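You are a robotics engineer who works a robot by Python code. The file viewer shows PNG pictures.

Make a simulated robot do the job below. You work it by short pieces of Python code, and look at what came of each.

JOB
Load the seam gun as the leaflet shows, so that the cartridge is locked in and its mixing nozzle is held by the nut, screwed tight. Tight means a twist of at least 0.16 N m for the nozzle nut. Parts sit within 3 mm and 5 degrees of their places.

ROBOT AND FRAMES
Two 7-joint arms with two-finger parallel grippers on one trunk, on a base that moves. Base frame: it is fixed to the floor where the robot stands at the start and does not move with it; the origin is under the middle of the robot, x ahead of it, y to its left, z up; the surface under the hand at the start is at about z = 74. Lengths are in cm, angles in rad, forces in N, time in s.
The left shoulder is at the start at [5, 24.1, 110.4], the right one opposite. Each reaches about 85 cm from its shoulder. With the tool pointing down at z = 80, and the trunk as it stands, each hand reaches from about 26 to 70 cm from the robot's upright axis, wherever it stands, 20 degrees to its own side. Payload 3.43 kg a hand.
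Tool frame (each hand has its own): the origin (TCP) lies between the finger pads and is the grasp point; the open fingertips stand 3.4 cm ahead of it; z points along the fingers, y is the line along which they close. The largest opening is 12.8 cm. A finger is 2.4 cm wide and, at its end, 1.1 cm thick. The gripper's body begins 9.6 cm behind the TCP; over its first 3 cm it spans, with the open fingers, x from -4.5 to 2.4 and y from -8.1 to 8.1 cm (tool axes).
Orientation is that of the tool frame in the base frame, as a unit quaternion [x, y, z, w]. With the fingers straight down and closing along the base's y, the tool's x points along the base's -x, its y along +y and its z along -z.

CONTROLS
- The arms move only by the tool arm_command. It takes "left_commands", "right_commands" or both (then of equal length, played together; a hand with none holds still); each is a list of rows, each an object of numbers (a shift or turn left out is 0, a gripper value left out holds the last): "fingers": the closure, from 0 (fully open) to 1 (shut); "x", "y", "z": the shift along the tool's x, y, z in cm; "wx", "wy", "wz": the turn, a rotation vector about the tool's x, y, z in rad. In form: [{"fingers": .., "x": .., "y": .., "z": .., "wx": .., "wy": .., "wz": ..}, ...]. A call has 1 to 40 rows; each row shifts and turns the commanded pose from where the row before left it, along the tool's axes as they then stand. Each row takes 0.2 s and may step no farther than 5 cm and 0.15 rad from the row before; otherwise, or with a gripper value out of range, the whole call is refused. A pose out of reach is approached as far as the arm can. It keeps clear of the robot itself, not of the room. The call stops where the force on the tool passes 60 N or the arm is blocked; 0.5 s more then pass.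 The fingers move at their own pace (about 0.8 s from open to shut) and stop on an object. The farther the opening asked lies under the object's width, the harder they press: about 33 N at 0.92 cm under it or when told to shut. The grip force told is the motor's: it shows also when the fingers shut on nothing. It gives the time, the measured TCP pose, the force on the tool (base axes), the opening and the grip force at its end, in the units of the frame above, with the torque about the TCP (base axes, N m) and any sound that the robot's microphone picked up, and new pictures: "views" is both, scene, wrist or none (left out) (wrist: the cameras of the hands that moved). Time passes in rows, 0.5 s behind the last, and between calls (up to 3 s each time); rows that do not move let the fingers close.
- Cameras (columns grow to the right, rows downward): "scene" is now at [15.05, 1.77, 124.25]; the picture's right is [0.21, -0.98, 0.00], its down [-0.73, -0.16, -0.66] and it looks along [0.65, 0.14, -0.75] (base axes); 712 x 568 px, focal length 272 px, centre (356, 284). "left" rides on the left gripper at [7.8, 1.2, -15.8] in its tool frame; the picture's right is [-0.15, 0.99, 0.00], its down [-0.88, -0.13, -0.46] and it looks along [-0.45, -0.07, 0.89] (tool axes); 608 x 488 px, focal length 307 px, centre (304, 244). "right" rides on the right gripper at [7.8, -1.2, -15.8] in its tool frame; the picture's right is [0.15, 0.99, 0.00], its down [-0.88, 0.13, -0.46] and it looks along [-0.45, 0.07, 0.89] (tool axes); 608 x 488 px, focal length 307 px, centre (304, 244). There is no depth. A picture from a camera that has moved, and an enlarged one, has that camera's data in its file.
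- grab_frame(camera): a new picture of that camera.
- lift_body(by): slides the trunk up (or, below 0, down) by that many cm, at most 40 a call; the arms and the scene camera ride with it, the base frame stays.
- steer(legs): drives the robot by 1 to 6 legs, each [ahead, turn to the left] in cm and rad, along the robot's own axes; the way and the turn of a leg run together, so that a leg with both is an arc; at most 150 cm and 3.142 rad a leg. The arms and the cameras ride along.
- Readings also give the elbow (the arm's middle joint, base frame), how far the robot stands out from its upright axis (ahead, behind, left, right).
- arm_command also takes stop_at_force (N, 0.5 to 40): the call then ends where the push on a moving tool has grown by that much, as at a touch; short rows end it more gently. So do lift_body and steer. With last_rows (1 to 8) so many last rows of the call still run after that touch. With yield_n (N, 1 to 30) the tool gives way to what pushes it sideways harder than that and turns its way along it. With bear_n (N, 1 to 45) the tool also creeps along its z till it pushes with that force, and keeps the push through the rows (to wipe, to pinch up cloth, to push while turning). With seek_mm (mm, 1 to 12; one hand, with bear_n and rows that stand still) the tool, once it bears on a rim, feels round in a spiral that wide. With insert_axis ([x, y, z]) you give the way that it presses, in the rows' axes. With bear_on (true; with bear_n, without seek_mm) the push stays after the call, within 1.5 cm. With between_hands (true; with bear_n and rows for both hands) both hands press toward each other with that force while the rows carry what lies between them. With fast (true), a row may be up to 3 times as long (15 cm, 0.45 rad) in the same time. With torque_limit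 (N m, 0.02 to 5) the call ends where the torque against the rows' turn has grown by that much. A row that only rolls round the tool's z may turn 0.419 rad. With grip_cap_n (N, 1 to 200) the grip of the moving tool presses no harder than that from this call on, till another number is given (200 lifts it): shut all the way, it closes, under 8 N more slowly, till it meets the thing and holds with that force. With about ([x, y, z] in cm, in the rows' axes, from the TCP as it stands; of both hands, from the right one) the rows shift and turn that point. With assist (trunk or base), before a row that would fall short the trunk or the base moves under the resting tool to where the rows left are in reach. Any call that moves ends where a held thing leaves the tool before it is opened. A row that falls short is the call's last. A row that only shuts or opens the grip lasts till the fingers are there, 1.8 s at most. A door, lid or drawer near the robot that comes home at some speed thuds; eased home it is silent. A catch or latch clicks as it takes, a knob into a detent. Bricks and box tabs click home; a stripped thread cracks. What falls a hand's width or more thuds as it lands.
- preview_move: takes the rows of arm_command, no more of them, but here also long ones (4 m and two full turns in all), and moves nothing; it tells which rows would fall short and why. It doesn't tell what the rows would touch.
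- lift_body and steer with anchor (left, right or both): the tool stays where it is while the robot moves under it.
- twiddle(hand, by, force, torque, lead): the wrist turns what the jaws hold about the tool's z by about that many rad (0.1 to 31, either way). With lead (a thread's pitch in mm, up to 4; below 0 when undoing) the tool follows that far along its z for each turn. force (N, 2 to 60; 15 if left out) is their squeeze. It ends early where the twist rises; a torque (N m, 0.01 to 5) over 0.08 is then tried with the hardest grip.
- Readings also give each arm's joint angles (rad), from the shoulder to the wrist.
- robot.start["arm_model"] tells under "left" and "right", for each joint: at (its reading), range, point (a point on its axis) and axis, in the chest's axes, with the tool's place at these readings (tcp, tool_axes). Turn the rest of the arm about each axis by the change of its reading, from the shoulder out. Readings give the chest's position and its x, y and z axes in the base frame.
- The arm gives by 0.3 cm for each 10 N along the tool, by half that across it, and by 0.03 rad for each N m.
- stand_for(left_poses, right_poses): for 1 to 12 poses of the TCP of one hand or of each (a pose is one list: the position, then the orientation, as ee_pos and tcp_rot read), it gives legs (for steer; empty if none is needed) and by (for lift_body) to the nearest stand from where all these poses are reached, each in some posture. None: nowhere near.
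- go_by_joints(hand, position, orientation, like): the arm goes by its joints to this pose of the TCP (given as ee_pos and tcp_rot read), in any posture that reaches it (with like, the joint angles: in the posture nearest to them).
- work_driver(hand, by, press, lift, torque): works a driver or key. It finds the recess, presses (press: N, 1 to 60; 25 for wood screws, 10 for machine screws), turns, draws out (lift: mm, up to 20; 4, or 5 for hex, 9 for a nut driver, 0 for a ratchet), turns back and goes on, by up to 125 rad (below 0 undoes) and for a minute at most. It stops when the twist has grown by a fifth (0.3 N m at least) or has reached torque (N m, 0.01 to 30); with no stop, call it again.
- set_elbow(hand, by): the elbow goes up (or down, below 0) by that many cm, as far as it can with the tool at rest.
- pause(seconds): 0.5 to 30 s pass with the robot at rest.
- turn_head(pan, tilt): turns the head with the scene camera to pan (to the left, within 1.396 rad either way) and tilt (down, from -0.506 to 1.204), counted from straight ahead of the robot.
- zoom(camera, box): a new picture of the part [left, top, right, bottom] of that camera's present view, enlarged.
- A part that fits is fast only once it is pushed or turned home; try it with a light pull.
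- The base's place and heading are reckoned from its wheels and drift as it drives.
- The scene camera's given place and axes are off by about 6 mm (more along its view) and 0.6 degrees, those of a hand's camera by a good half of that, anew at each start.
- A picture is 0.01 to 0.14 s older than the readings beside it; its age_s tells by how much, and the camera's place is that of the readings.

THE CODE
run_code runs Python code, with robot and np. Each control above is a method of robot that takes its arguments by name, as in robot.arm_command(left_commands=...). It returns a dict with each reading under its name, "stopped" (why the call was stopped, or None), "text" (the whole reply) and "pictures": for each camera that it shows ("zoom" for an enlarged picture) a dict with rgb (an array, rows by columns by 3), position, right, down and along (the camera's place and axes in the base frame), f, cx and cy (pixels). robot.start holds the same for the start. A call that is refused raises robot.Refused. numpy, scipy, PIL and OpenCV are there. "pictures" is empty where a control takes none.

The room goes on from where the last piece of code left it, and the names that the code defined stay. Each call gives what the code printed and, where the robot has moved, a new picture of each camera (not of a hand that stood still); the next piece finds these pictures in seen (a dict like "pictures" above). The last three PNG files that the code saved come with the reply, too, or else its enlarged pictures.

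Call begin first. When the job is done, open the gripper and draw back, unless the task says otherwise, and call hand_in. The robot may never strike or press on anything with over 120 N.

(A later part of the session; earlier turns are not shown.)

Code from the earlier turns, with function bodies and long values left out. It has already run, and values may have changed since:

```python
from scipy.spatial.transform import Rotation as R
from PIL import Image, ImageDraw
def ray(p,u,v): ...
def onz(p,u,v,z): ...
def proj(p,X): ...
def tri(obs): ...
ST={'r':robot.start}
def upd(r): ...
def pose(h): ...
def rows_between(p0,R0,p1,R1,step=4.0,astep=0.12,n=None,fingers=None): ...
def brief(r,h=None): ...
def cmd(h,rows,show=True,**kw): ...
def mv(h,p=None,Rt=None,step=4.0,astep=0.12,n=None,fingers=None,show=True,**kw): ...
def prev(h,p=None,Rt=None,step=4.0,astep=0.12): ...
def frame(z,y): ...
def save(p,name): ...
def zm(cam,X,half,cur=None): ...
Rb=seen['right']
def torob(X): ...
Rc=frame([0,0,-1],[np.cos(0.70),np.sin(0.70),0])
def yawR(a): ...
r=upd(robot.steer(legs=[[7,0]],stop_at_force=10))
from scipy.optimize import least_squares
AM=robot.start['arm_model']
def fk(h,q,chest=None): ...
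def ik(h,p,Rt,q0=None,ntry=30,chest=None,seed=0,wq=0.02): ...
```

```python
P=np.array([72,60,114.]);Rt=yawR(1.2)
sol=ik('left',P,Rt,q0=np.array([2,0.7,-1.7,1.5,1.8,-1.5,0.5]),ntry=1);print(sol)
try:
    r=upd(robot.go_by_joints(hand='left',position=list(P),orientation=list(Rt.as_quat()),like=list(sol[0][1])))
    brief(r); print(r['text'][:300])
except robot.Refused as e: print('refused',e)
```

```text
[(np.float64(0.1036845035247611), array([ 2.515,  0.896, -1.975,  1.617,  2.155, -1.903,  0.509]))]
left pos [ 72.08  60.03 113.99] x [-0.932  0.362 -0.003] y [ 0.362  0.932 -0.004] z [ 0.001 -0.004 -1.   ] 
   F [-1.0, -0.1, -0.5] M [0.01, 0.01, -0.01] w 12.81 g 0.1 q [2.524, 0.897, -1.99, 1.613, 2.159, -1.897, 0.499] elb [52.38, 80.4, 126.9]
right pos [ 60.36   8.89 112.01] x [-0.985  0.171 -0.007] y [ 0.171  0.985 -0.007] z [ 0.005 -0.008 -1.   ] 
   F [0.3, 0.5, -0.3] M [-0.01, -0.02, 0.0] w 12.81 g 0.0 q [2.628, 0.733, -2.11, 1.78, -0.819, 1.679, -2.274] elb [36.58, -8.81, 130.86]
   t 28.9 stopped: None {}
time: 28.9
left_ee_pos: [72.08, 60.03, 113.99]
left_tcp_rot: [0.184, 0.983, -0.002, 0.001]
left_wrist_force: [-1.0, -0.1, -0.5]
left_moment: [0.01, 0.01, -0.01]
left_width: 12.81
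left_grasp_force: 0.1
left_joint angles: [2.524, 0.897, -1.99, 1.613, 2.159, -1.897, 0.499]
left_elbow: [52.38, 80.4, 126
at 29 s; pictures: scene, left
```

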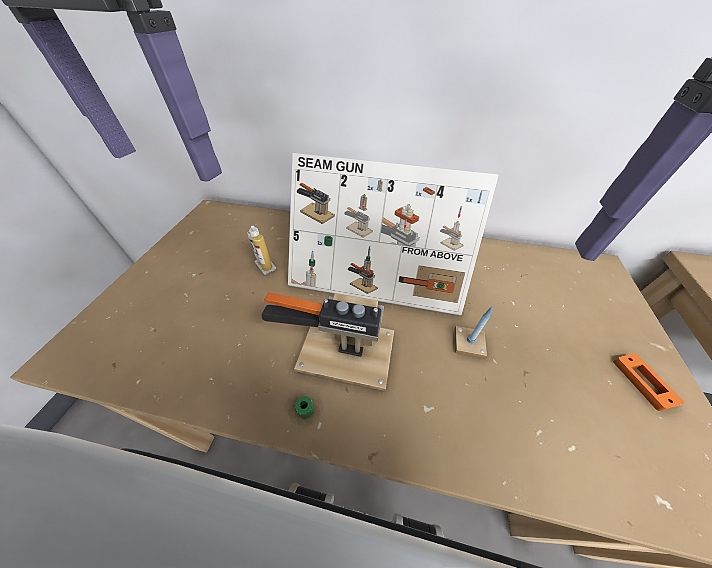

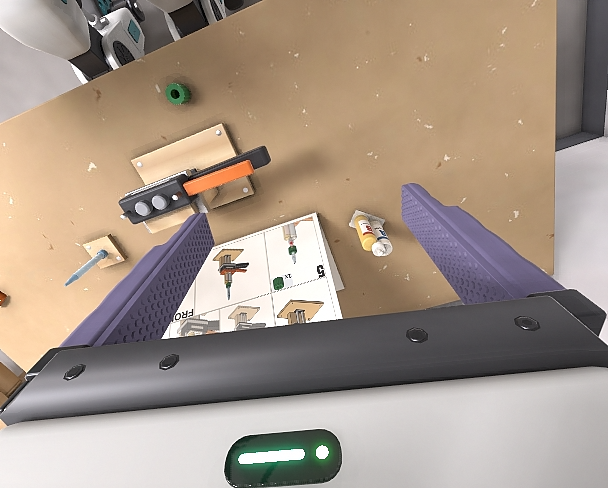

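```python
G=np.array([67.1,38.0,90.5])
VL=[]
def view(h,X,half,store):
    g=robot.grab_frame(camera=h); 
    if 'left_ee_pos' in g: upd(g)
    full=g['pictures'][h]; z=zm(h,X,half,full)
    store.append(dict(full=full,z=z,pose=pose(h),h=h)); return store[-1]
print(robot.grab_frame(camera='left').keys())
for P,a in (([67,44,106],1.433),([67,38,100],1.433),([66,38,101],2.5),([66,38,101],0.4),([66,38,101],-0.7),([66,38,101],-1.6)):
    r=mv('left',P,yawR(a),astep=0.14)
    if r['stopped']: break
    robot.pause(seconds=0.5)
    view('left',G,62,VL)
def sheet(ims,name,cols=3,sc=1.0):
    ims=[np.asarray(i).astype(np.uint8) for i in ims]
    H=max(i.shape[0] for i in ims);W=max(i.shape[1] for i in ims)
    rows=(len(ims)+cols-1)//cols; o=np.zeros((rows*H,cols*W,3),np.uint8)
    for k,i in enumerate(ims): o[(k//cols)*H:(k//cols)*H+i.shape[0],(k%cols)*W:(k%cols)*W+i.shape[1]]=i
    im=Image.fromarray(o)
    if sc!=1: im=im.resize((int(im.width*sc),int(im.height*sc)),Image.LANCZOS)
    im.save(name)
sheet([v['z']['rgb'] for v in VL],'a.png')
```

```text
dict_keys(['stopped', 'text', 'taken', 'pictures'])
left pos [ 66.89  43.94 105.96] x [-0.99   0.138 -0.001] y [0.138 0.99  0.008] z [ 0.003  0.008 -1.   ] 
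   F [0.3, 0.7, -0.4] M [-0.01, 0.0, 0.02] w 12.81 g 0.1 q [2.426, 0.588, -1.979, 1.861, 2.258, -1.517, 1.14] elb [56.65, 72.12, 129.97]
   t 30.3 stopped: None {"left joints allow a turn about the tool's z of": [4.363, -2.269]}
left pos [67.01 37.95 99.96] x [-0.99   0.14   0.002] y [ 0.14  0.99 -0.  ] z [-0.002  0.    -1.   ] 
   F [0.4, 0.2, -0.1] M [0.01, 0.0, -0.03] w 12.81 g 0.1 q [2.302, 0.412, -2.002, 1.834, 2.201, -1.344, 1.237] elb [59.8, 66.34, 129.15]
   t 31.8 stopped: None {"left joints allow a turn about the tool's z of": [4.363, -2.269]}
left pos [ 65.88  38.2  101.12] x [-0.594 -0.805  0.004] y [-0.805  0.594  0.   ] z [-0.003 -0.004 -1.   ] 
   F [-0.2, -0.4, 0.0] M [0.03, -0.04, 0.0] w 12.81 g 0.1 q [2.464, 0.36, -2.14, 1.859, 2.353, -1.253, 2.232] elb [56.84, 65.85, 132.57]
   t 34.2 stopped: None {"left joints allow a turn about the tool's z of": [5.585, -1.047]}
left pos [ 66.05  37.95 100.9 ] x [-0.382  0.924 -0.005] y [0.924 0.382 0.003] z [ 0.005 -0.003 -1.   ] 
   F [-0.1, 0.5, -0.1] M [0.01, -0.04, 0.04] w 12.81 g 0.1 q [2.15, 0.471, -1.775, 1.859, 2.079, -1.499, 0.316] elb [61.69, 67.81, 125.33]
   t 38.3 stopped: None {"left joints allow a turn about the tool's z of": [3.491, -3.316]}
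left pos [ 65.83  37.98 101.04] x [ 0.645  0.764 -0.   ] y [ 0.764 -0.645 -0.004] z [-0.003  0.003 -1.   ] 
   F [-0.2, -0.1, 0.5] M [0.0, 0.01, 0.0] w 12.81 g 0.0 q [2.033, 0.482, -1.639, 1.854, 2.009, -1.602, -0.728] elb [63.42, 67.8, 122.96]
   t 40.7 stopped: None {"left joints allow a turn about the tool's z of": [2.269, -4.363]}
left pos [ 66.12  37.96 100.91] x [ 1.    -0.024 -0.004] y [-0.024 -1.    -0.004] z [-0.004  0.004 -1.   ] 
   F [-0.4, 0.3, 0.0] M [0.0, -0.04, -0.04] w 12.81 g 0.0 q [1.923, 0.483, -1.518, 1.85, 1.936, -1.691, -1.59] elb [64.61, 67.74, 120.31]
   t 43.0 stopped: None {"left joints allow a turn about the tool's z of": [1.396, -5.236]}
at 44 s; pictures: scene, left, a.png
```

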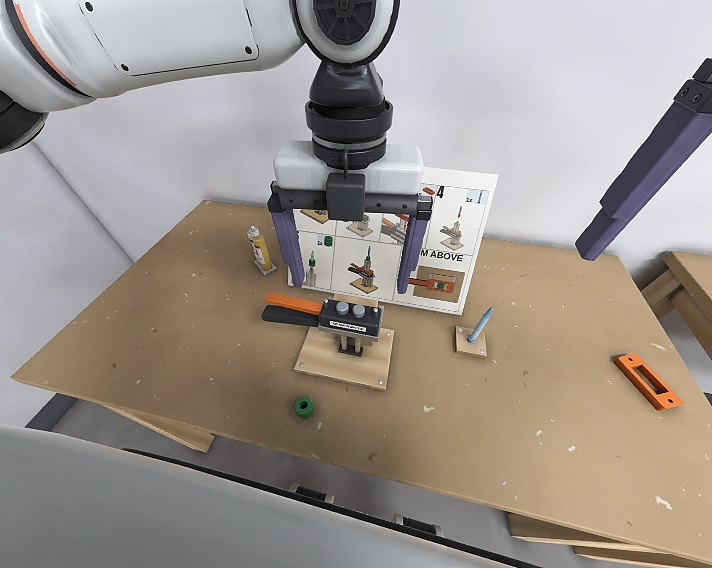

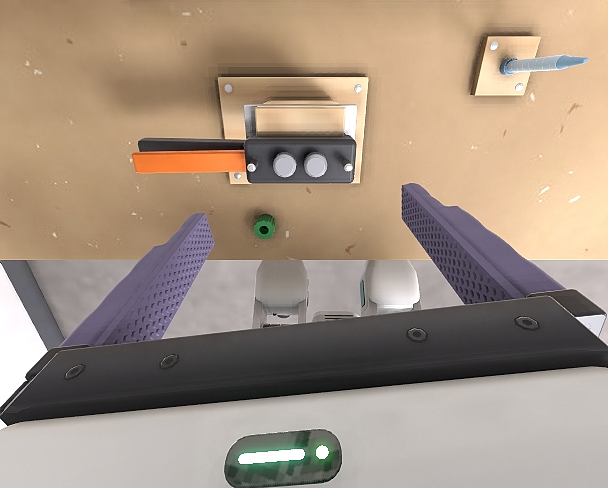

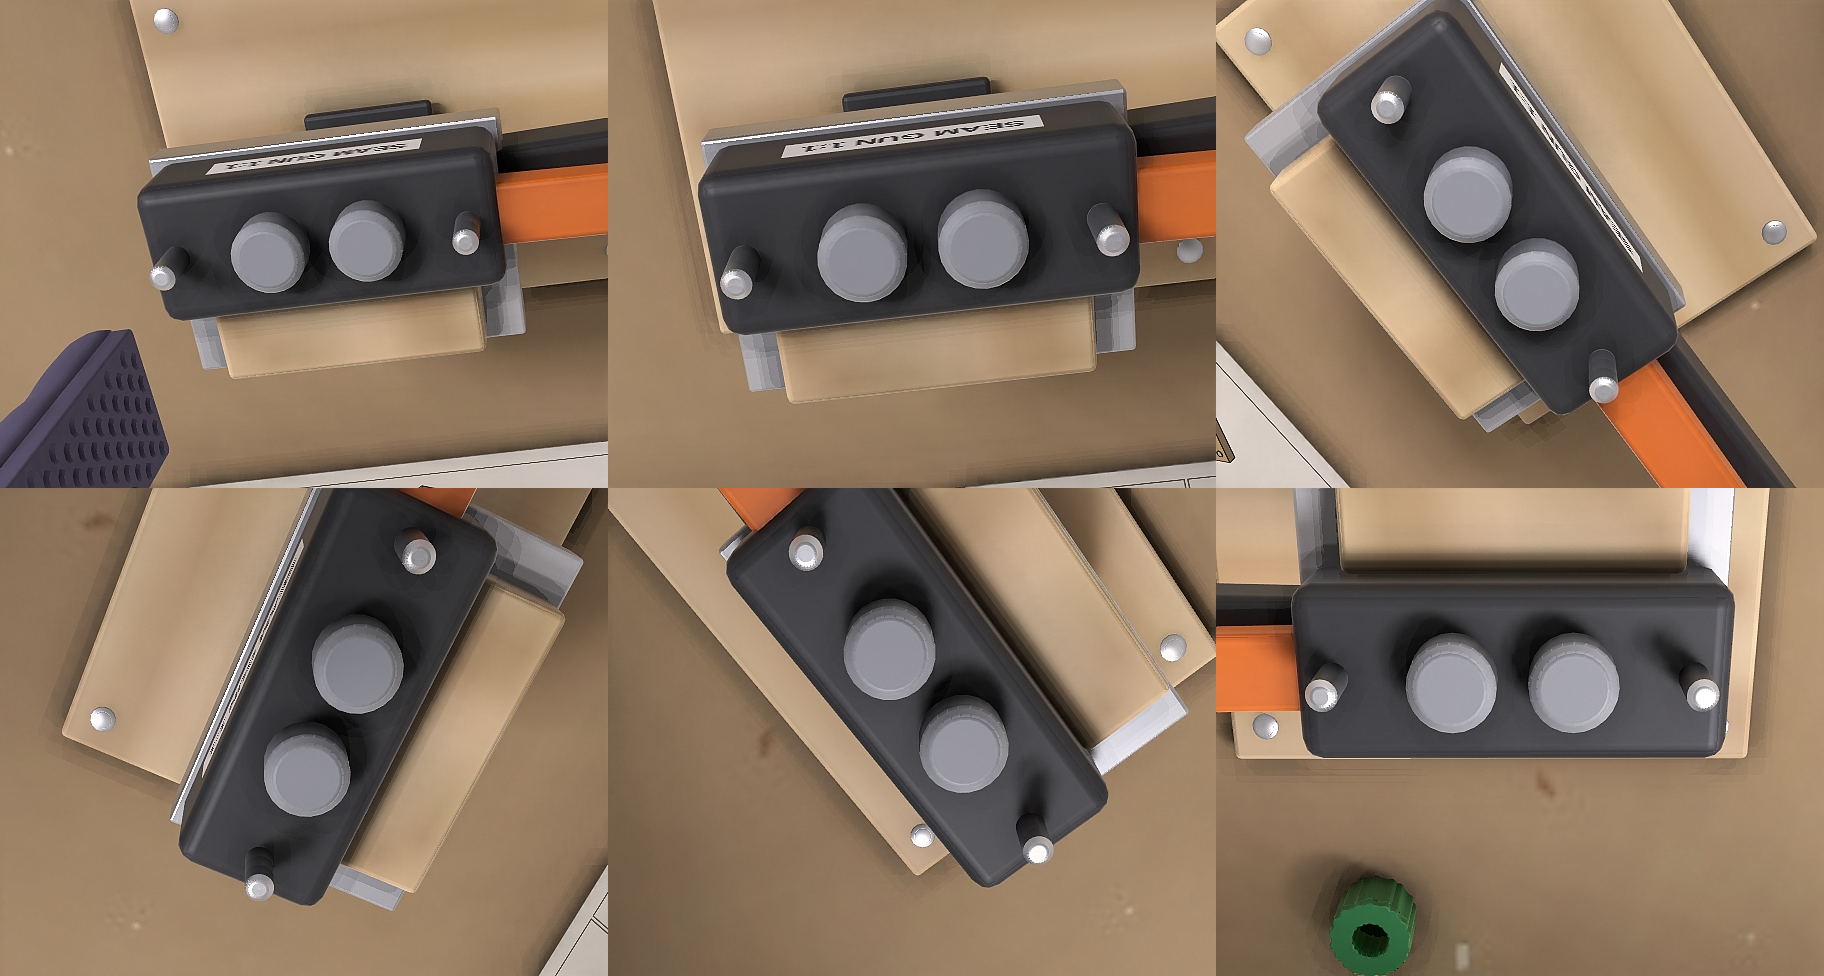

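```python
obsL=[dict(pinR=(162,278),pinL=(466,241),plR=(268,258),plL=(366,245),sFR=(166,20)),
dict(pinR=(127,285),pinL=(505,240),plR=(253,261),plL=(375,246),sBL=(582,250)),
dict(pinR=(170,107),pinL=(388,390),plR=(250,201),plL=(321,291),sFR=(42,41),sFL=(558,232)),
dict(pinL=(419,69),pinR=(259,400),plL=(358,183),plR=(307,289),sFR=(103,231)),
dict(pinL=(198,65),pinR=(431,364),plL=(281,169),plR=(356,263),sBR=(565,160),sFR=(314,348)),
dict(pinL=(105,207),pinR=(487,207),plL=(235,202),plR=(358,202),sFL=(49,238))]
CAL={'left':np.zeros(6),'right':np.zeros(6),'scene':np.zeros(6)}
def corr(p,c,extra=None):
    B=np.column_stack([p['right'],p['down'],p['along']]).astype(float)
    U,_,Vt=np.linalg.svd(B);B=U@Vt
    pos=np.array(p['position'],float)+B@c[:3]; B=B@R.from_rotvec(c[3:]).as_matrix()
    if extra is not None:
        pos=pos+extra[:3]; B=R.from_rotvec(extra[3:]).as_matrix()@B
    q=dict(p); q.update(position=pos,right=B[:,0],down=B[:,1],along=B[:,2]); return q
def ba(items,cams,fixed={},sp=0.06,sr=0.002,spx=1.2,verbose=True):
    # items: (cam, picture, {name:(u,v)})
    names=sorted({k for _,_,o in items for k in o if k not in fixed and sum(k in oo for _,_,oo in items)>1})
    X0=[tri([(p,*o[n]) for _,p,o in items if n in o])[0] for n in names]
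    nc=len(cams);nv=len(items)
    def unpack(x):
        C=dict(CAL);C.update({c:x[6*i:6*i+6] for i,c in enumerate(cams)})
        E=x[6*nc:6*nc+6*nv].reshape(nv,6);P=dict(zip(names,x[6*nc+6*nv:].reshape(-1,3)));P.update(fixed);return C,E,P
    def f(x):
        C,E,P=unpack(x);res=[]
        for (c,p,o),e in zip(items,E):
            q=corr(p,C[c],e)
            for n,uv in o.items():
                if n in P: res+=list((proj(q,P[n])-uv)/spx)
        for c in cams:
            k=1.0 if c=='scene' else 0.6
            res+=list(C[c][:3]/(0.5*k))+list(C[c][3:]/(0.008*k))
        for e in E: res+=list(e[:3]/sp)+list(e[3:]/sr)
        return np.array(res)
    o=least_squares(f,np.r_[np.concatenate([CAL[c] for c in cams]) if cams else [],np.zeros(6*nv),np.ravel(X0)],x_scale='jac')
    C,E,P=unpack(o.x); cov=np.linalg.inv(o.jac.T@o.jac); sd=np.sqrt(np.diag(cov))
    if verbose:
        print('chi2',2*o.cost,'dof',len(o.fun)-len(o.x))
        for i,c in enumerate(cams): print(c,C[c][:3],np.round(C[c][3:],4),'sd',sd[6*i:6*i+6])
        print(E)
        for i,n in enumerate(names): print(n,P[n],sd[6*nc+6*nv+3*i:][:3])
    return C,P
items=[('left',v['z'],o) for v,o in zip(VL,obsL)]
print(repr(VL[0]['z']['right']),VL[0]['z']['position'].tolist())
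C,PG=ba(items,['left'])
d=PG['pinL']-PG['pinR'];print(np.linalg.norm(d),np.degrees(np.arctan2(d[1],d[0])),(PG['pinL']+PG['pinR'])/2)
d=PG['plL']-PG['plR'];print(np.linalg.norm(d),np.degrees(np.arctan2(d[1],d[0])),(PG['plL']+PG['plR'])/2)
```

```text
array([0.285, 0.959, 0.003]) [59.35, 46.21, 121.65]
chi2 13099.022233519261 dof 42
left [-1.748  4.902  2.051] [0.152 0.054 0.067] sd [0.033 0.142 0.267 0.001 0.002 0.004]
[[-1.084 -1.386 -0.148 -0.004 -0.058  0.005]
 [-0.202  0.397  0.009  0.008  0.004  0.003]
 [ 1.305  1.619  0.328 -0.056  0.081 -0.031]
 [-0.045  0.819 -0.001 -0.024 -0.01   0.008]
 [-0.565 -0.367 -0.034  0.021 -0.047  0.005]
 [ 0.59  -1.081 -0.154  0.049  0.036  0.004]]
pinL [67.84  41.049 97.763] [0.042 0.048 0.423]
pinR [66.596 35.296 97.797] [0.036 0.062 0.431]
plL [67.405 39.121 97.232] [0.037 0.033 0.432]
plR [67.007 37.222 97.225] [0.035 0.04  0.435]
sFL [-2.503e+07  4.646e+07 -2.081e+08] [3.716e+12 6.898e+12 3.090e+13]
sFR [-2.079e+06 -3.592e+07 -2.076e+08] [1.181e+11 2.040e+12 1.179e+13]
5.8853387317029835 77.7959631798608 [67.218 38.172 97.78 ]
1.940042905628532 78.15662391639685 [67.206 38.171 97.229]
at 44 s; pictures: none, as the robot has not moved
```

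```python
for v,o in zip(VL,obsL):
    print({k:x for k,x in v['z'].items() if k!='rgb'}); print({k:x for k,x in v['full'].items() if k!='rgb'})
    print({n:onz(v['z'],*uv,91.1 if 'pin' in n else 90.4 if 'pl' in n else 75.2) for n,uv in o.items()})
```

```text
{'position': array([ 59.35,  46.21, 121.65]), 'right': array([0.285, 0.959, 0.003]), 'down': array([ 0.853, -0.255,  0.456]), 'along': array([ 0.438, -0.127, -0.89 ]), 'f': 1209.8, 'cx': 520.5, 'cy': 452.6, 'age_s': 0.027}
{'position': array([ 59.35,  46.21, 121.65]), 'right': array([0.285, 0.959, 0.003]), 'down': array([ 0.853, -0.255,  0.456]), 'along': array([ 0.438, -0.127, -0.89 ]), 'f': 307.4, 'cx': 304.0, 'cy': 244.0, 'age_s': 0.027}
{'pinR': array([66.713, 34.25 , 91.1  ]), 'pinL': array([68.045, 42.246, 91.1  ]), 'plR': array([67.177, 36.928, 90.4  ]), 'plL': array([67.588, 39.566, 90.4  ]), 'sFR': array([61.539, 32.238, 75.2  ])}
{'position': array([ 59.53,  40.24, 115.88]), 'right': array([ 0.284,  0.959, -0.004]), 'down': array([ 0.854, -0.252,  0.455]), 'along': array([ 0.435, -0.132, -0.89 ]), 'f': 1209.8, 'cx': 300.1, 'cy': 452.6, 'age_s': 0.029}
{'position': array([ 59.53,  40.24, 115.88]), 'right': array([ 0.284,  0.959, -0.004]), 'down': array([ 0.854, -0.252,  0.455]), 'along': array([ 0.435, -0.132, -0.89 ]), 'f': 307.4, 'cx': 304.0, 'cy': 244.0, 'age_s': 0.029}
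{'pinR': array([66.717, 34.14 , 91.1  ]), 'pinL': array([68.038, 42.136, 91.1  ]), 'plR': array([67.183, 36.804, 90.4  ]), 'plL': array([67.611, 39.451, 90.4  ]), 'sBL': array([74.606, 45.841, 75.2  ])}
{'position': array([ 60.36,  32.46, 116.91]), 'right': array([-0.707,  0.707, -0.001]), 'down': array([0.63 , 0.63 , 0.454]), 'along': array([ 0.322,  0.32 , -0.891]), 'f': 1209.8, 'cx': 339.4, 'cy': 432.9, 'age_s': 0.032}
{'position': array([ 60.36,  32.46, 116.91]), 'right': array([-0.707,  0.707, -0.001]), 'down': array([0.63 , 0.63 , 0.454]), 'along': array([ 0.322,  0.32 , -0.891]), 'f': 307.4, 'cx': 304.0, 'cy': 244.0, 'age_s': 0.032}
{'pinR': array([66.753, 33.766, 91.1  ]), 'pinL': array([68.069, 41.739, 91.1  ]), 'plR': array([67.222, 36.445, 90.4  ]), 'plL': array([67.619, 39.069, 90.4  ]), 'sFR': array([72.07 , 30.131, 75.2  ]), 'sFL': array([64.216, 47.272, 75.2  ])}
{'position': array([ 64.21,  45.48, 116.74]), 'right': array([0.969, 0.245, 0.001]), 'down': array([ 0.218, -0.862,  0.458]), 'along': array([ 0.113, -0.444, -0.889]), 'f': 1209.8, 'cx': 260.7, 'cy': 464.4, 'age_s': 0.037}
{'position': array([ 64.21,  45.48, 116.74]), 'right': array([0.969, 0.245, 0.001]), 'down': array([ 0.218, -0.862,  0.458]), 'along': array([ 0.113, -0.444, -0.889]), 'f': 307.4, 'cx': 304.0, 'cy': 244.0, 'age_s': 0.037}
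{'pinL': array([68.373, 42.262, 91.1  ]), 'pinR': array([67.018, 34.29 , 91.1  ]), 'plL': array([67.922, 39.555, 90.4  ]), 'plR': array([67.477, 36.939, 90.4  ]), 'sFR': array([61.855, 32.312, 75.2  ])}
{'position': array([ 71.76,  43.06, 116.89]), 'right': array([ 0.666, -0.746, -0.004]), 'down': array([-0.663, -0.594,  0.456]), 'along': array([-0.343, -0.301, -0.89 ]), 'f': 1209.8, 'cx': 268.6, 'cy': 515.5, 'age_s': 0.056}
{'position': array([ 71.76,  43.06, 116.89]), 'right': array([ 0.666, -0.746, -0.004]), 'down': array([-0.663, -0.594,  0.456]), 'along': array([-0.343, -0.301, -0.89 ]), 'f': 307.4, 'cx': 304.0, 'cy': 244.0, 'age_s': 0.056}
{'pinL': array([68.481, 42.186, 91.1  ]), 'pinR': array([67.124, 34.177, 91.1  ]), 'plL': array([67.97 , 39.474, 90.4  ]), 'plR': array([67.56 , 36.862, 90.4  ]), 'sBR': array([72.377, 30.496, 75.2  ]), 'sFR': array([61.879, 32.285, 75.2  ])}
{'position': array([ 73.95,  36.59, 116.71]), 'right': array([-0.168, -0.986, -0.002]), 'down': array([-0.876,  0.148,  0.458]), 'along': array([-0.451,  0.079, -0.889]), 'f': 1209.8, 'cx': 311.9, 'cy': 507.7, 'age_s': 0.026}
{'position': array([ 73.95,  36.59, 116.71]), 'right': array([-0.168, -0.986, -0.002]), 'down': array([-0.876,  0.148,  0.458]), 'along': array([-0.451,  0.079, -0.889]), 'f': 307.4, 'cx': 304.0, 'cy': 244.0, 'age_s': 0.026}
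{'pinL': array([68.728, 41.964, 91.1  ]), 'pinR': array([67.378, 34.014, 91.1  ]), 'plL': array([68.219, 39.309, 90.4  ]), 'plR': array([67.773, 36.685, 90.4  ]), 'sFL': array([64.77 , 47.476, 75.2  ])}
at 44 s; pictures: none, as the robot has not moved
```

```python
obsL[2]['sBR']=obsL[2].pop('sFR')
items=[('left',v['z'],o) for v,o in zip(VL,obsL)]
C,PG=ba(items,['left'])
def gunrep(PG):
    for a,b in (('pinL','pinR'),('plL','plR')):
        d=PG[a]-PG[b];print(a,np.linalg.norm(d),np.degrees(np.arctan2(d[1],d[0])),(PG[a]+PG[b])/2)
gunrep(PG)
```

```text
chi2 11.879557079458593 dof 41
left [-0.016  0.015 -0.001] [-0.004  0.    -0.001] sd [0.057 0.181 0.273 0.004 0.003 0.004]
[[ 0.009 -0.015  0.015 -0.    -0.    -0.   ]
 [ 0.012 -0.019 -0.016 -0.    -0.    -0.   ]
 [ 0.009  0.032  0.002  0.    -0.001 -0.   ]
 [-0.059  0.017 -0.006  0.001  0.001  0.   ]
 [ 0.058  0.015 -0.018 -0.    -0.001  0.   ]
 [-0.031 -0.03   0.023 -0.     0.001  0.   ]]
pinL [68.399 42.106 90.44 ] [0.052 0.066 0.516]
pinR [67.025 33.916 90.481] [0.046 0.081 0.519]
plL [67.907 39.352 89.85 ] [0.046 0.04  0.526]
plR [67.475 36.667 89.859] [0.044 0.048 0.527]
sBR [72.371 30.272 74.768] [0.138 0.168 0.878]
sFL [64.413 47.58  74.842] [0.081 0.189 0.891]
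sFR [61.766 32.055 74.839] [0.094 0.144 0.855]
pinL 8.304274184446747 80.47994143918734 [67.712 38.011 90.461]
plL 2.7193389388779035 80.84791695975132 [67.691 38.01  89.855]
at 44 s; pictures: none, as the robot has not moved
```

```python
G=np.array([67.7,38.0,90.2]); GA=np.radians(80.6)
gy=np.array([np.cos(GA),np.sin(GA),0]); gx=np.array([np.sin(GA),-np.cos(GA),0]); ez=np.array([0,0,1.])
r=mv('left',[66,40,102],yawR(0),astep=0.14,show=False)
r=mv('left',[66,40,102],yawR(GA),astep=0.14,show=False)
for zdir,ydir in ((-ez*np.cos(.55)+gx*np.sin(.55),gy),(-ez*np.cos(.7)-gy*np.sin(.7),gy),(-ez*np.cos(.45)-gx*np.sin(.45),gy)):
    Rt=frame(zdir,ydir); P=G-zdir*12+ez*2
    pr=prev('left',P,Rt)
    if 'every row' not in pr['text']: continue
    r=mv('left',P,Rt)
    if r['stopped']: break
    robot.pause(seconds=0.5); view('left',G,62,VL)
sheet([v['z']['rgb'] for v in VL[6:]],'a.png')
```

```text
every row is in reach
left pos [ 61.29  39.05 102.35] x [-0.841  0.144 -0.522] y [0.167 0.986 0.002] z [ 0.514 -0.086 -0.853] 
   F [0.9, 1.3, 0.1] M [-0.02, -0.01, 0.01] w 12.81 g 0.0 q [2.604, 0.429, -1.904, 2.393, 1.803, -1.185, 1.85] elb [53.44, 68.52, 135.01]
   t 50.5 stopped: None {"left joints allow a turn about the tool's z of": [4.887, -1.222]}
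every row is in reach
left pos [ 69.08  45.63 101.33] x [-0.987  0.162  0.002] y [ 0.122  0.752 -0.648] z [-0.106 -0.639 -0.762] 
   F [-0.2, 0.0, -1.3] M [0.0, -0.03, 0.01] w 12.81 g 0.1 q [2.128, 1.138, -1.936, 1.981, 2.349, -1.119, 0.716] elb [53.56, 84.67, 117.36]
   t 53.1 stopped: None {"left joints allow a turn about the tool's z of": [3.84, -2.443]}
every row is in reach
left pos [ 72.84  37.13 103.  ] x [-0.887  0.147  0.439] y [0.168 0.986 0.01 ] z [-0.431  0.083 -0.899] 
   F [0.3, 0.2, 0.4] M [-0.04, 0.03, 0.0] w 12.81 g 0.1 q [2.054, 0.168, -1.997, 1.037, 2.464, -1.878, 0.817] elb [63.86, 58.57, 123.86]
   t 55.4 stopped: None {"left joints allow a turn about the tool's z of": [3.84, -2.269]}
at 56 s; pictures: scene, left, a.png
```

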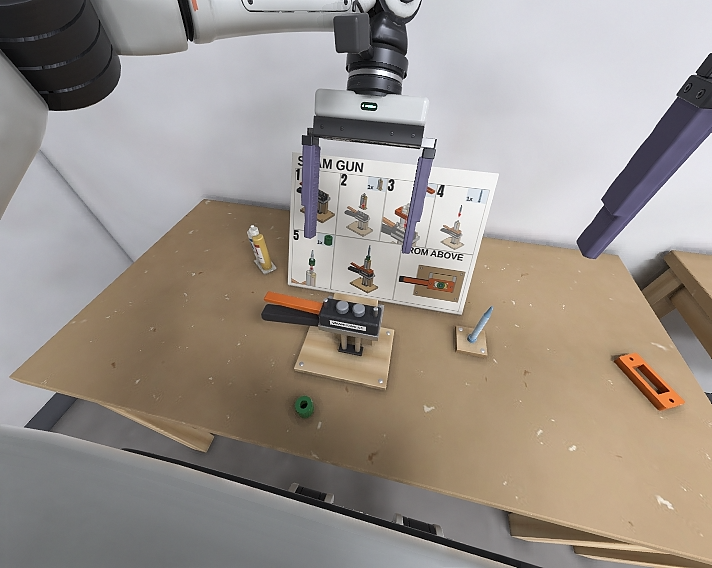

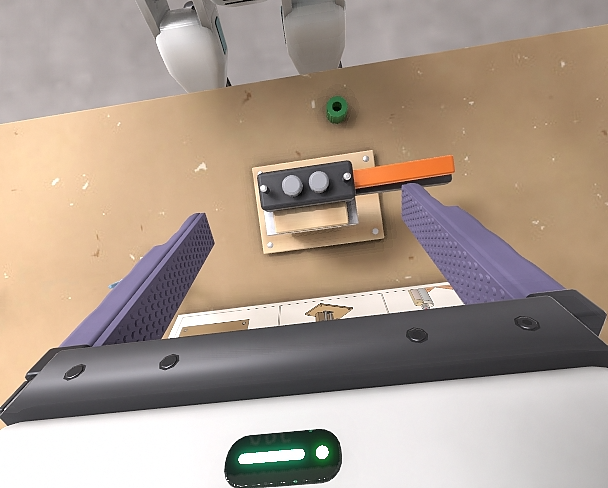

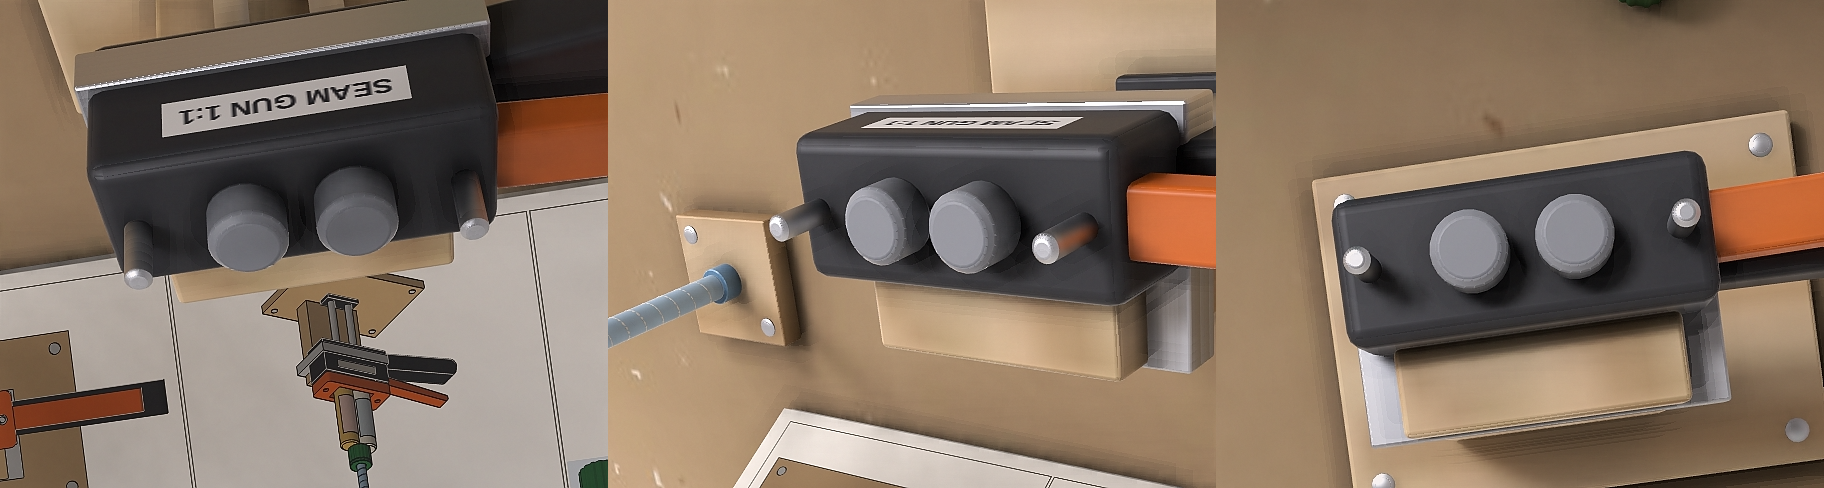

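```python
obsL+= [dict(pinR=(139,281),pinL=(475,231),plR=(248,243),plL=(356,227)),dict(pinR=(171,228),pinL=(437,249),plR=(264,228),plL=(350,235)),dict(pinR=(140,259),pinL=(470,211),plR=(252,247),plL=(359,231),sFL=(544,144),sBL=(581,430))]
items=[('left',v['z'],o) for v,o in zip(VL,obsL)]
C,PG=ba(items,['left']); gunrep(PG)
r=mv('left',[70,46,104],yawR(GA),show=False)
VC=[]
for P,a in (([82,62,100],1.3),([90,63.5,97],0.70)):
    r=mv('left',P,yawR(a))
    if r['stopped']: break
    robot.pause(seconds=0.5); view('left',[92.3,62.3,80],62,VC)
zs1=zm('scene',[67.7,38,83],55); zs2=zm('scene',[92.3,62.3,80],45)
sheet([v['z']['rgb'] for v in VC],'a.png',cols=2);sheet([zs1['rgb'],zs2['rgb']],'b.png',cols=2)
```

```text
chi2 28.258058564977862 dof 68
left [-0.032  0.101 -0.053] [-0.004  0.001 -0.002] sd [0.047 0.08  0.226 0.002 0.002 0.004]
[[ 0.005 -0.033  0.008 -0.    -0.    -0.001]
 [ 0.018 -0.014 -0.019 -0.001 -0.    -0.001]
 [ 0.011  0.036  0.002  0.    -0.001 -0.   ]
 [-0.05   0.013 -0.009  0.001  0.001 -0.   ]
 [ 0.06   0.011 -0.025 -0.    -0.001  0.   ]
 [-0.03  -0.029  0.02  -0.001  0.001  0.001]
 [-0.03   0.028 -0.003  0.     0.001  0.001]
 [ 0.036 -0.009  0.016 -0.001 -0.001  0.001]
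 [-0.02  -0.005  0.009  0.001  0.001  0.   ]]
pinL [68.382 42.077 90.74 ] [0.039 0.046 0.096]
pinR [67.03  33.951 90.755] [0.039 0.053 0.1  ]
plL [67.901 39.34  90.133] [0.036 0.035 0.1  ]
plR [67.471 36.675 90.121] [0.036 0.038 0.101]
sBL [74.945 45.777 75.021] [0.104 0.104 0.321]
sBR [72.345 30.334 75.158] [0.09  0.106 0.338]
sFL [64.422 47.492 75.262] [0.071 0.116 0.324]
sFR [61.808 32.079 75.191] [0.072 0.108 0.362]
pinL 8.237527451732836 80.54871787644531 [67.706 38.014 90.747]
plL 2.7003527771636042 80.82655152858588 [67.686 38.007 90.127]
left pos [ 81.96  62.05 100.12] x [-0.964  0.266 -0.   ] y [ 0.266  0.964 -0.002] z [-0.    -0.002 -1.   ] 
   F [-0.6, 0.4, -0.4] M [0.0, -0.04, 0.02] w 12.81 g 0.1 q [2.246, 0.866, -2.159, 1.477, 1.99, -1.571, 0.394] elb [57.2, 78.99, 123.19]
   t 59.1 stopped: None {"left joints allow a turn about the tool's z of": [3.316, -2.618]}
left pos [89.88 63.42 96.84] x [-0.642  0.767  0.006] y [ 0.767  0.642 -0.001] z [-0.005  0.004 -1.   ] 
   F [0.1, 0.3, -0.1] M [0.01, 0.0, -0.03] w 12.81 g 0.0 q [2.004, 0.696, -2.079, 1.035, 1.962, -1.566, -0.445] elb [61.65, 73.92, 120.09]
   t 61.3 stopped: None {"left joints allow a turn about the tool's z of": [2.443, -3.491]}
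at 62 s; pictures: scene, left, a.png, b.png
```

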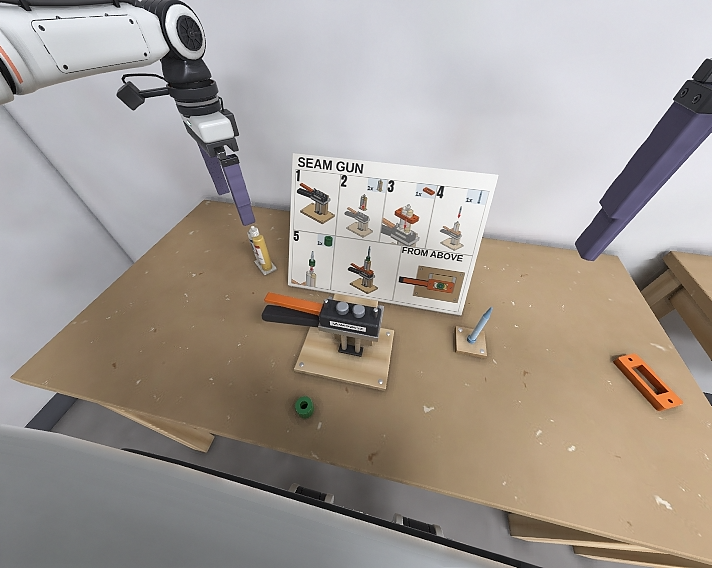

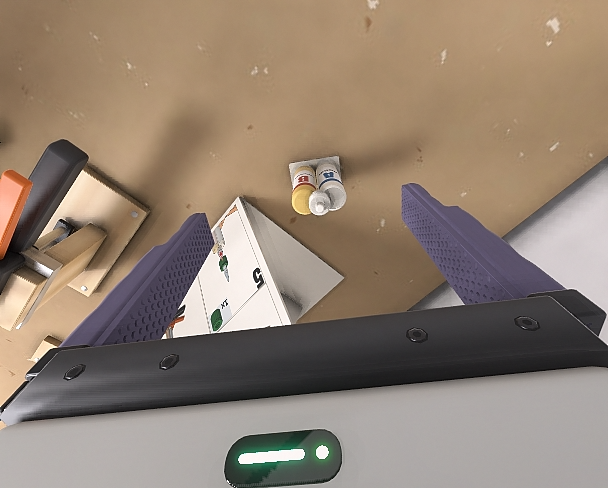

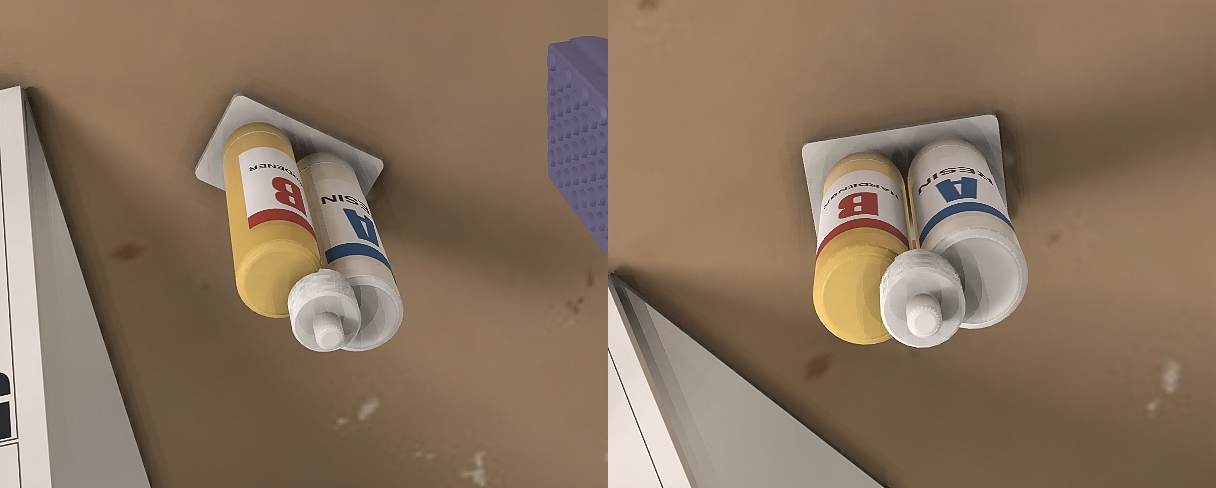

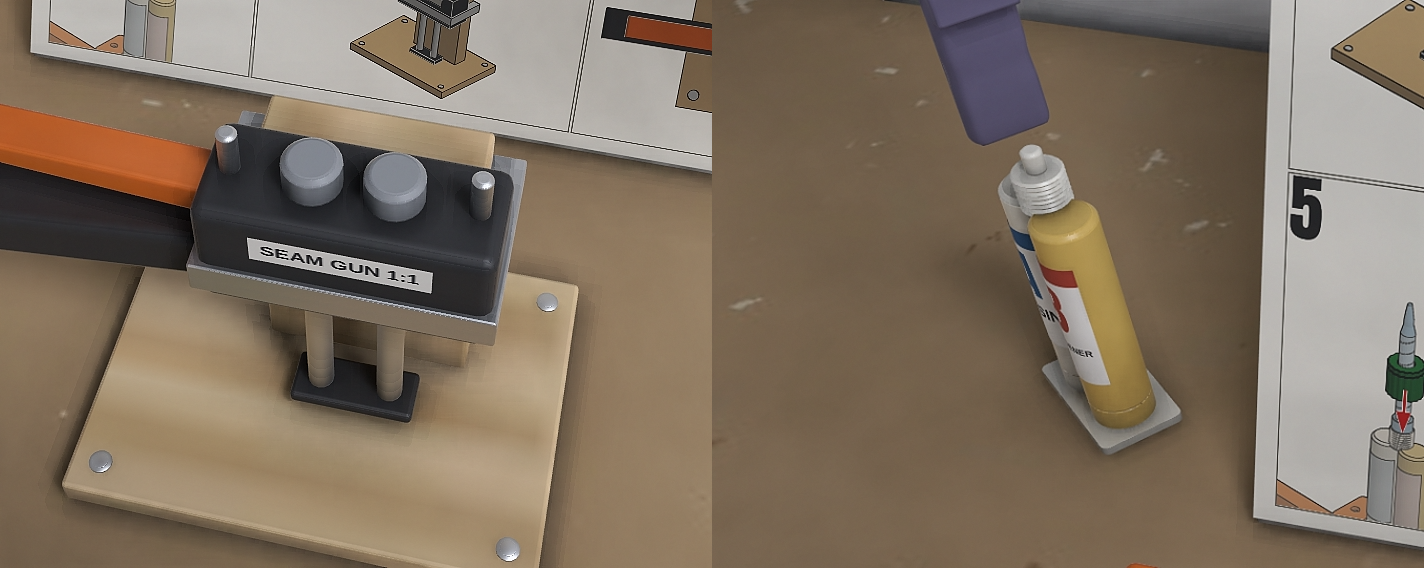

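```python
items+= [('scene',zs1,dict(pinL=(225,131),pinR=(483,178),plL=(311,160),plR=(394,174),sFL=(100,461),sFR=(507,549),sBR=(547,301))),
('scene',zs2,dict(tip=(319,150),cFA=(328,368),cFB=(395,450),cBB=(472,410))),
('left',VC[0]['z'],dict(tip=(329,337),cFB=(236,92),cBB=(193,175),cFA=(387,161))),
('left',VC[1]['z'],dict(tip=(317,322),cFB=(193,144),cFA=(389,113)))]
C,PG=ba(items,['left','scene']); gunrep(PG)
d=PG['cFA']-PG['cFB'];print(np.linalg.norm(d),np.degrees(np.arctan2(d[1],d[0])),np.linalg.norm(PG['cFB']-PG['cBB']),(PG['cFA']+PG['cBB'])/2)
CAL.update(C)
for k,(a,b) in enumerate((((236,92),(387,161)),((193,144),(389,113)))):
    q=corr(VC[k]['z'],CAL['left']);d=onz(q,*b,74.4)-onz(q,*a,74.4);print(np.degrees(np.arctan2(d[1],d[0])))
```

```text
chi2 41.05669847097196 dof 92
left [-0.027  0.045  0.169] [-0.004  0.001 -0.001] sd [0.044 0.068 0.187 0.002 0.002 0.003]
scene [-0.033 -0.281 -0.834] [-0.001 -0.    -0.01 ] sd [0.165 0.212 0.304 0.004 0.003 0.003]
[[ 0.001 -0.052  0.002 -0.001 -0.    -0.001]
 [ 0.019 -0.009 -0.017 -0.    -0.    -0.001]
 [ 0.016  0.044  0.003  0.001 -0.001 -0.   ]
 [-0.044  0.014 -0.008  0.001  0.001 -0.   ]
 [ 0.066  0.01  -0.025  0.    -0.001  0.   ]
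 [-0.033 -0.026  0.022 -0.     0.001  0.   ]
 [-0.032  0.032 -0.009  0.001  0.001  0.001]
 [ 0.031 -0.007  0.011 -0.    -0.001  0.001]
 [-0.024 -0.001  0.007  0.001  0.001  0.   ]
 [ 0.001 -0.006  0.013 -0.001 -0.001  0.   ]
 [-0.006  0.006 -0.001  0.001  0.001 -0.   ]
 [ 0.01  -0.009  0.001 -0.001 -0.    -0.   ]
 [-0.003  0.003 -0.    -0.    -0.     0.   ]]
cBB [91.083 58.958 74.416] [0.125 0.1   0.299]
cFA [93.462 65.72  74.298] [0.136 0.095 0.336]
cFB [88.798 61.638 74.237] [0.106 0.091 0.296]
pinL [68.371 42.048 90.748] [0.038 0.041 0.095]
pinR [67.02  33.992 90.756] [0.037 0.047 0.098]
plL [67.89  39.334 90.138] [0.035 0.034 0.098]
plR [67.461 36.694 90.134] [0.035 0.037 0.099]
sBL [74.886 45.709 75.164] [0.096 0.091 0.302]
sBR [72.278 30.412 75.34 ] [0.08  0.088 0.267]
sFL [64.448 47.424 75.399] [0.057 0.085 0.228]
sFR [61.843 32.171 75.408] [0.061 0.075 0.244]
tip [92.299 62.3   86.618] [0.113 0.086 0.256]
pinL 8.168451802553303 80.47637301007002 [67.696 38.02  90.752]
plL 2.674847737925173 80.75888105490957 [67.676 38.014 90.136]
6.198701655879424 41.19785405764899 3.526466665738987 [92.272 62.339 74.357]
41.083432308027504
40.59255119150469
at 62 s; pictures: none, as the robot has not moved
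```

```python
sc=corr(seen['scene'],CAL['scene']);lf=corr(VC[1]['full'],CAL['left'])
BL,_=tri([(sc,287,284),(lf,241,196)]);print(BL,_)
o,d1=ray(lf,241,196);_,d2=ray(lf,292,323);n=np.cross(d1,d2)
o2,d=ray(sc,292,153);TL=o2+d*((o-o2)@n)/(d@n);print(TL)
CA=np.radians(40.9);Cc=np.array([92.29,62.32,81.5]);Rc=yawR(CA)
pts=np.array([BL+(TL-BL)*t for t in np.linspace(0,1,11)])
print(Rc.inv().apply(pts-Cc))
def clo(w): return 1-w/12.8
r=mv('left',[92.29,62.32,92.5],Rc,fingers=clo(7.6),n=5)
```

```text
[85.599 54.977 74.596] [np.float64(0.034814139594117686), np.float64(0.03481413959413142)]
[ 99.989  52.276 100.404]
[[ -1.17   -9.866   6.904]
 [ -2.316  -8.955   4.323]
 [ -3.462  -8.044   1.742]
 [ -4.608  -7.133  -0.838]
 [ -5.755  -6.222  -3.419]
 [ -6.901  -5.311  -6.   ]
 [ -8.047  -4.4    -8.581]
 [ -9.194  -3.49  -11.161]
 [-10.34   -2.579 -13.742]
 [-11.486  -1.668 -16.323]
 [-12.632  -0.757 -18.904]]
left pos [92.38 62.24 92.44] x [-0.65   0.76  -0.003] y [ 0.76   0.65  -0.001] z [ 0.001 -0.003 -1.   ] 
   F [0.3, -0.5, 0.3] M [0.0, 0.01, -0.05] w 7.58 g 0.1 q [1.892, 0.616, -2.087, 0.902, 1.977, -1.485, -0.483] elb [63.62, 71.63, 117.7]
   t 63.1 stopped: None {"left joints allow a turn about the tool's z of": [2.443, -3.491]}
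at 63 s; pictures: scene, left
```

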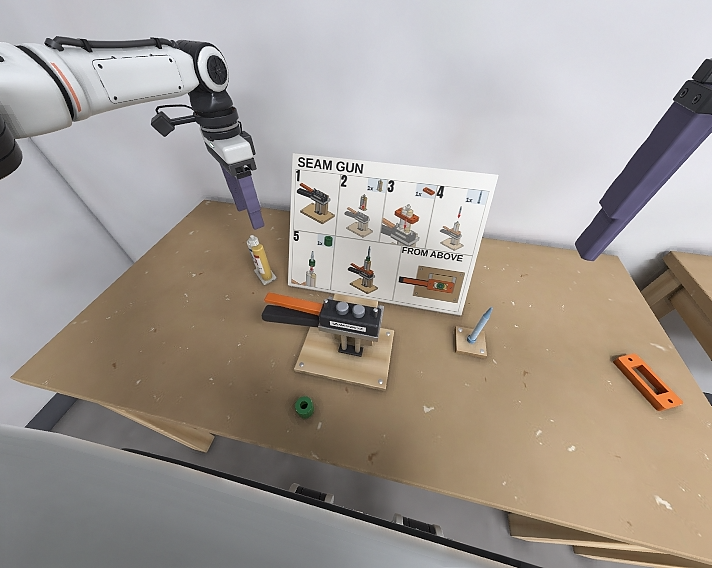

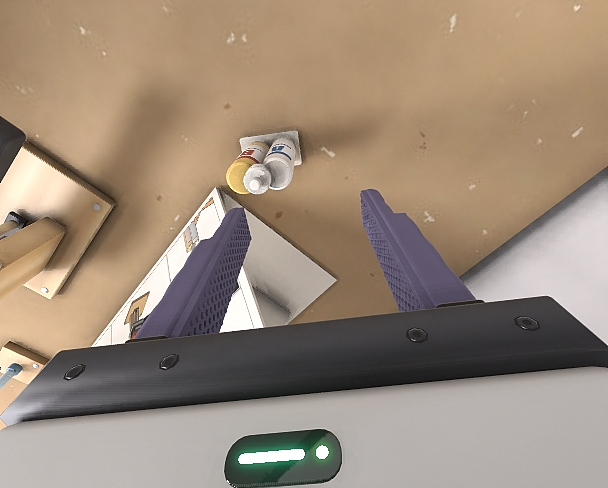

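```python
print(ST['r']['text'])
a=robot.grab_frame(camera='left')['pictures']['left']
r=upd(robot.pause(seconds=2))
b=robot.grab_frame(camera='left')['pictures']['left']
print(np.abs(a['rgb'].astype(float)-b['rgb'])[120:200,215:315].mean())
X=onz(corr(b,CAL['left']),257,185,86.6);print(X)
v=view('left',[X[0],X[1],80],55,VC)
zs2=zm('scene',[X[0],X[1],80],45)
sheet([v['z']['rgb'],zs2['rgb']],'a.png',cols=2)
```

```text
time: 63.1
left_ee_pos: [92.38, 62.24, 92.44]
left_tcp_rot: [0.418, 0.908, -0.001, 0.001]
left_wrist_force: [0.3, -0.5, 0.3]
left_moment: [0.0, 0.01, -0.05]
left_width: 7.58
left_grasp_force: 0.1
left_joint angles: [1.892, 0.616, -2.087, 0.902, 1.977, -1.485, -0.483]
left_elbow: [63.62, 71.63, 117.7]
right_ee_pos: [60.41, 8.68, 111.97]
right_tcp_rot: [0.086, 0.996, -0.004, 0.003]
right_wrist_force: [0.2, 0.4, 0.3]
right_moment: [-0.03, 0.0, 0.0]
right_width: 12.81
right_grasp_force: 0.1
right_joint angles: [2.628, 0.733, -2.11, 1.782, -0.82, 1.677, -2.272]
right_elbow: [36.61, -9.34, 131.07]
left joints allow a turn about the tool's z of: [2.443, -3.491]
trunk travel left (down, up): [-27.5, 12.6]
robot x, y, heading: [26.76, 37.09, -0.175]
stands out: [66.0, 28.0, 47.5, 50.8]
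chest position: [26.89, 37.04, 110.42]
chest axes: [[0.9842, -0.1772, -0.0001], [0.1772, 0.9842, 0.0001], [0.0001, -0.0001, 1.0]]
head pan, tilt: [0.216, 0.845]
13.783125
[88.914 61.587 86.6  ]
at 65 s; pictures: scene, a.png
```

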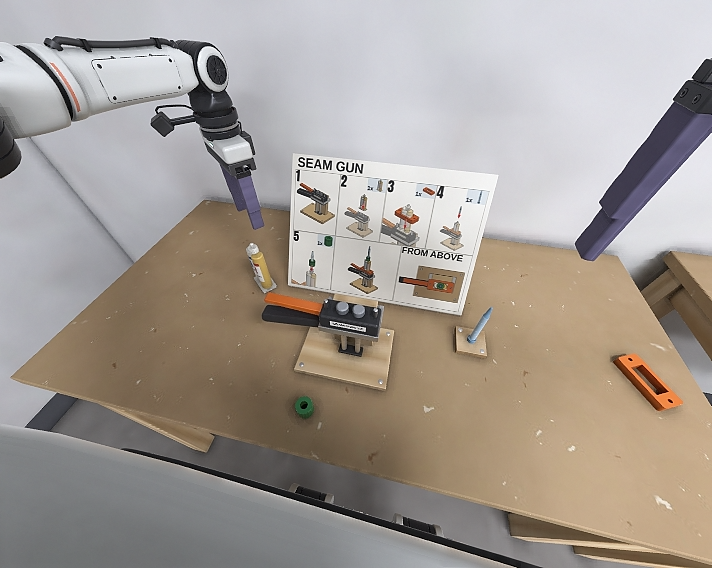

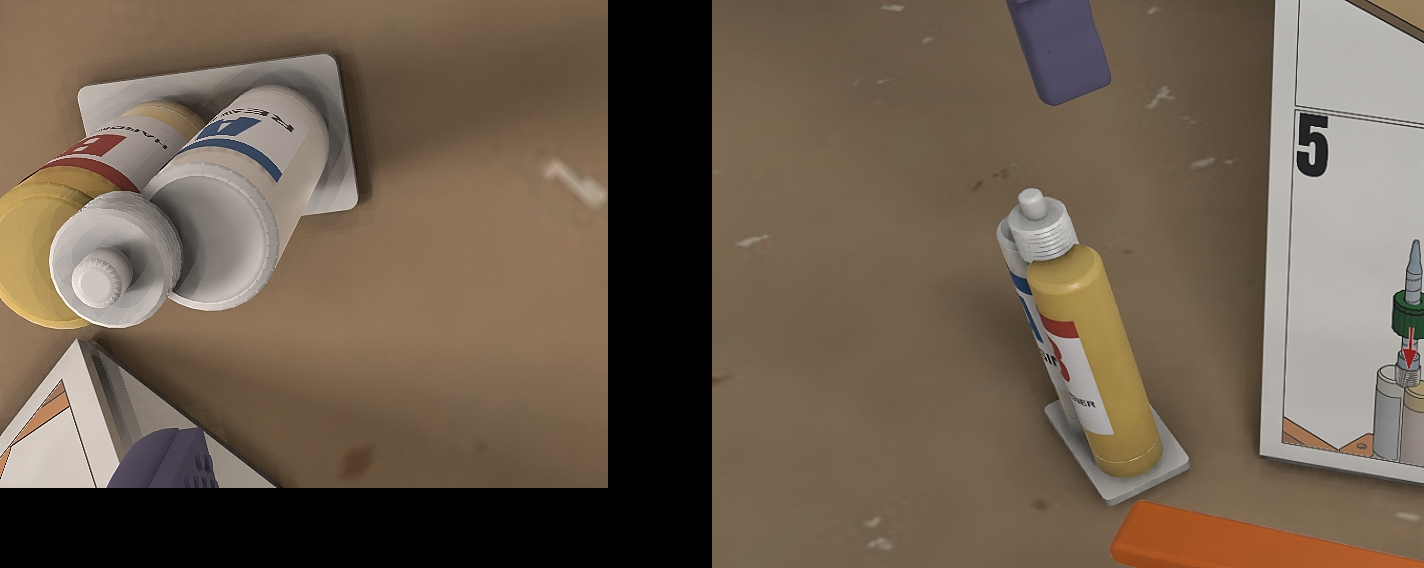

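```python
q=corr(v['z'],CAL['left']);q2=corr(zs2,CAL['scene'])
print(tri([(q,97,283),(q2,319,193)]),onz(q,97,283,86.6))
for i in range(3):
    a=robot.grab_frame(camera='left')['pictures']['left']
    r=upd(robot.pause(seconds=2))
    b=robot.grab_frame(camera='left')['pictures']['left']
    print(np.abs(a['rgb'].astype(float)-b['rgb'])[100:200,190:300].mean())
X=onz(q,97,283,86.6)
v=view('left',[X[0],X[1],80],55,VC)
zs2=zm('scene',[X[0],X[1],80],45)
sheet([v['z']['rgb'],zs2['rgb']],'a.png',cols=2)
```

```text
(array([86.368, 60.775, 86.584]), [np.float64(0.06448063893183127), np.float64(0.06448063893183444)]) [86.332 60.836 86.6  ]
1.9544848484848485
9.125545454545454
8.418878787878787
at 71 s; pictures: scene, a.png
```

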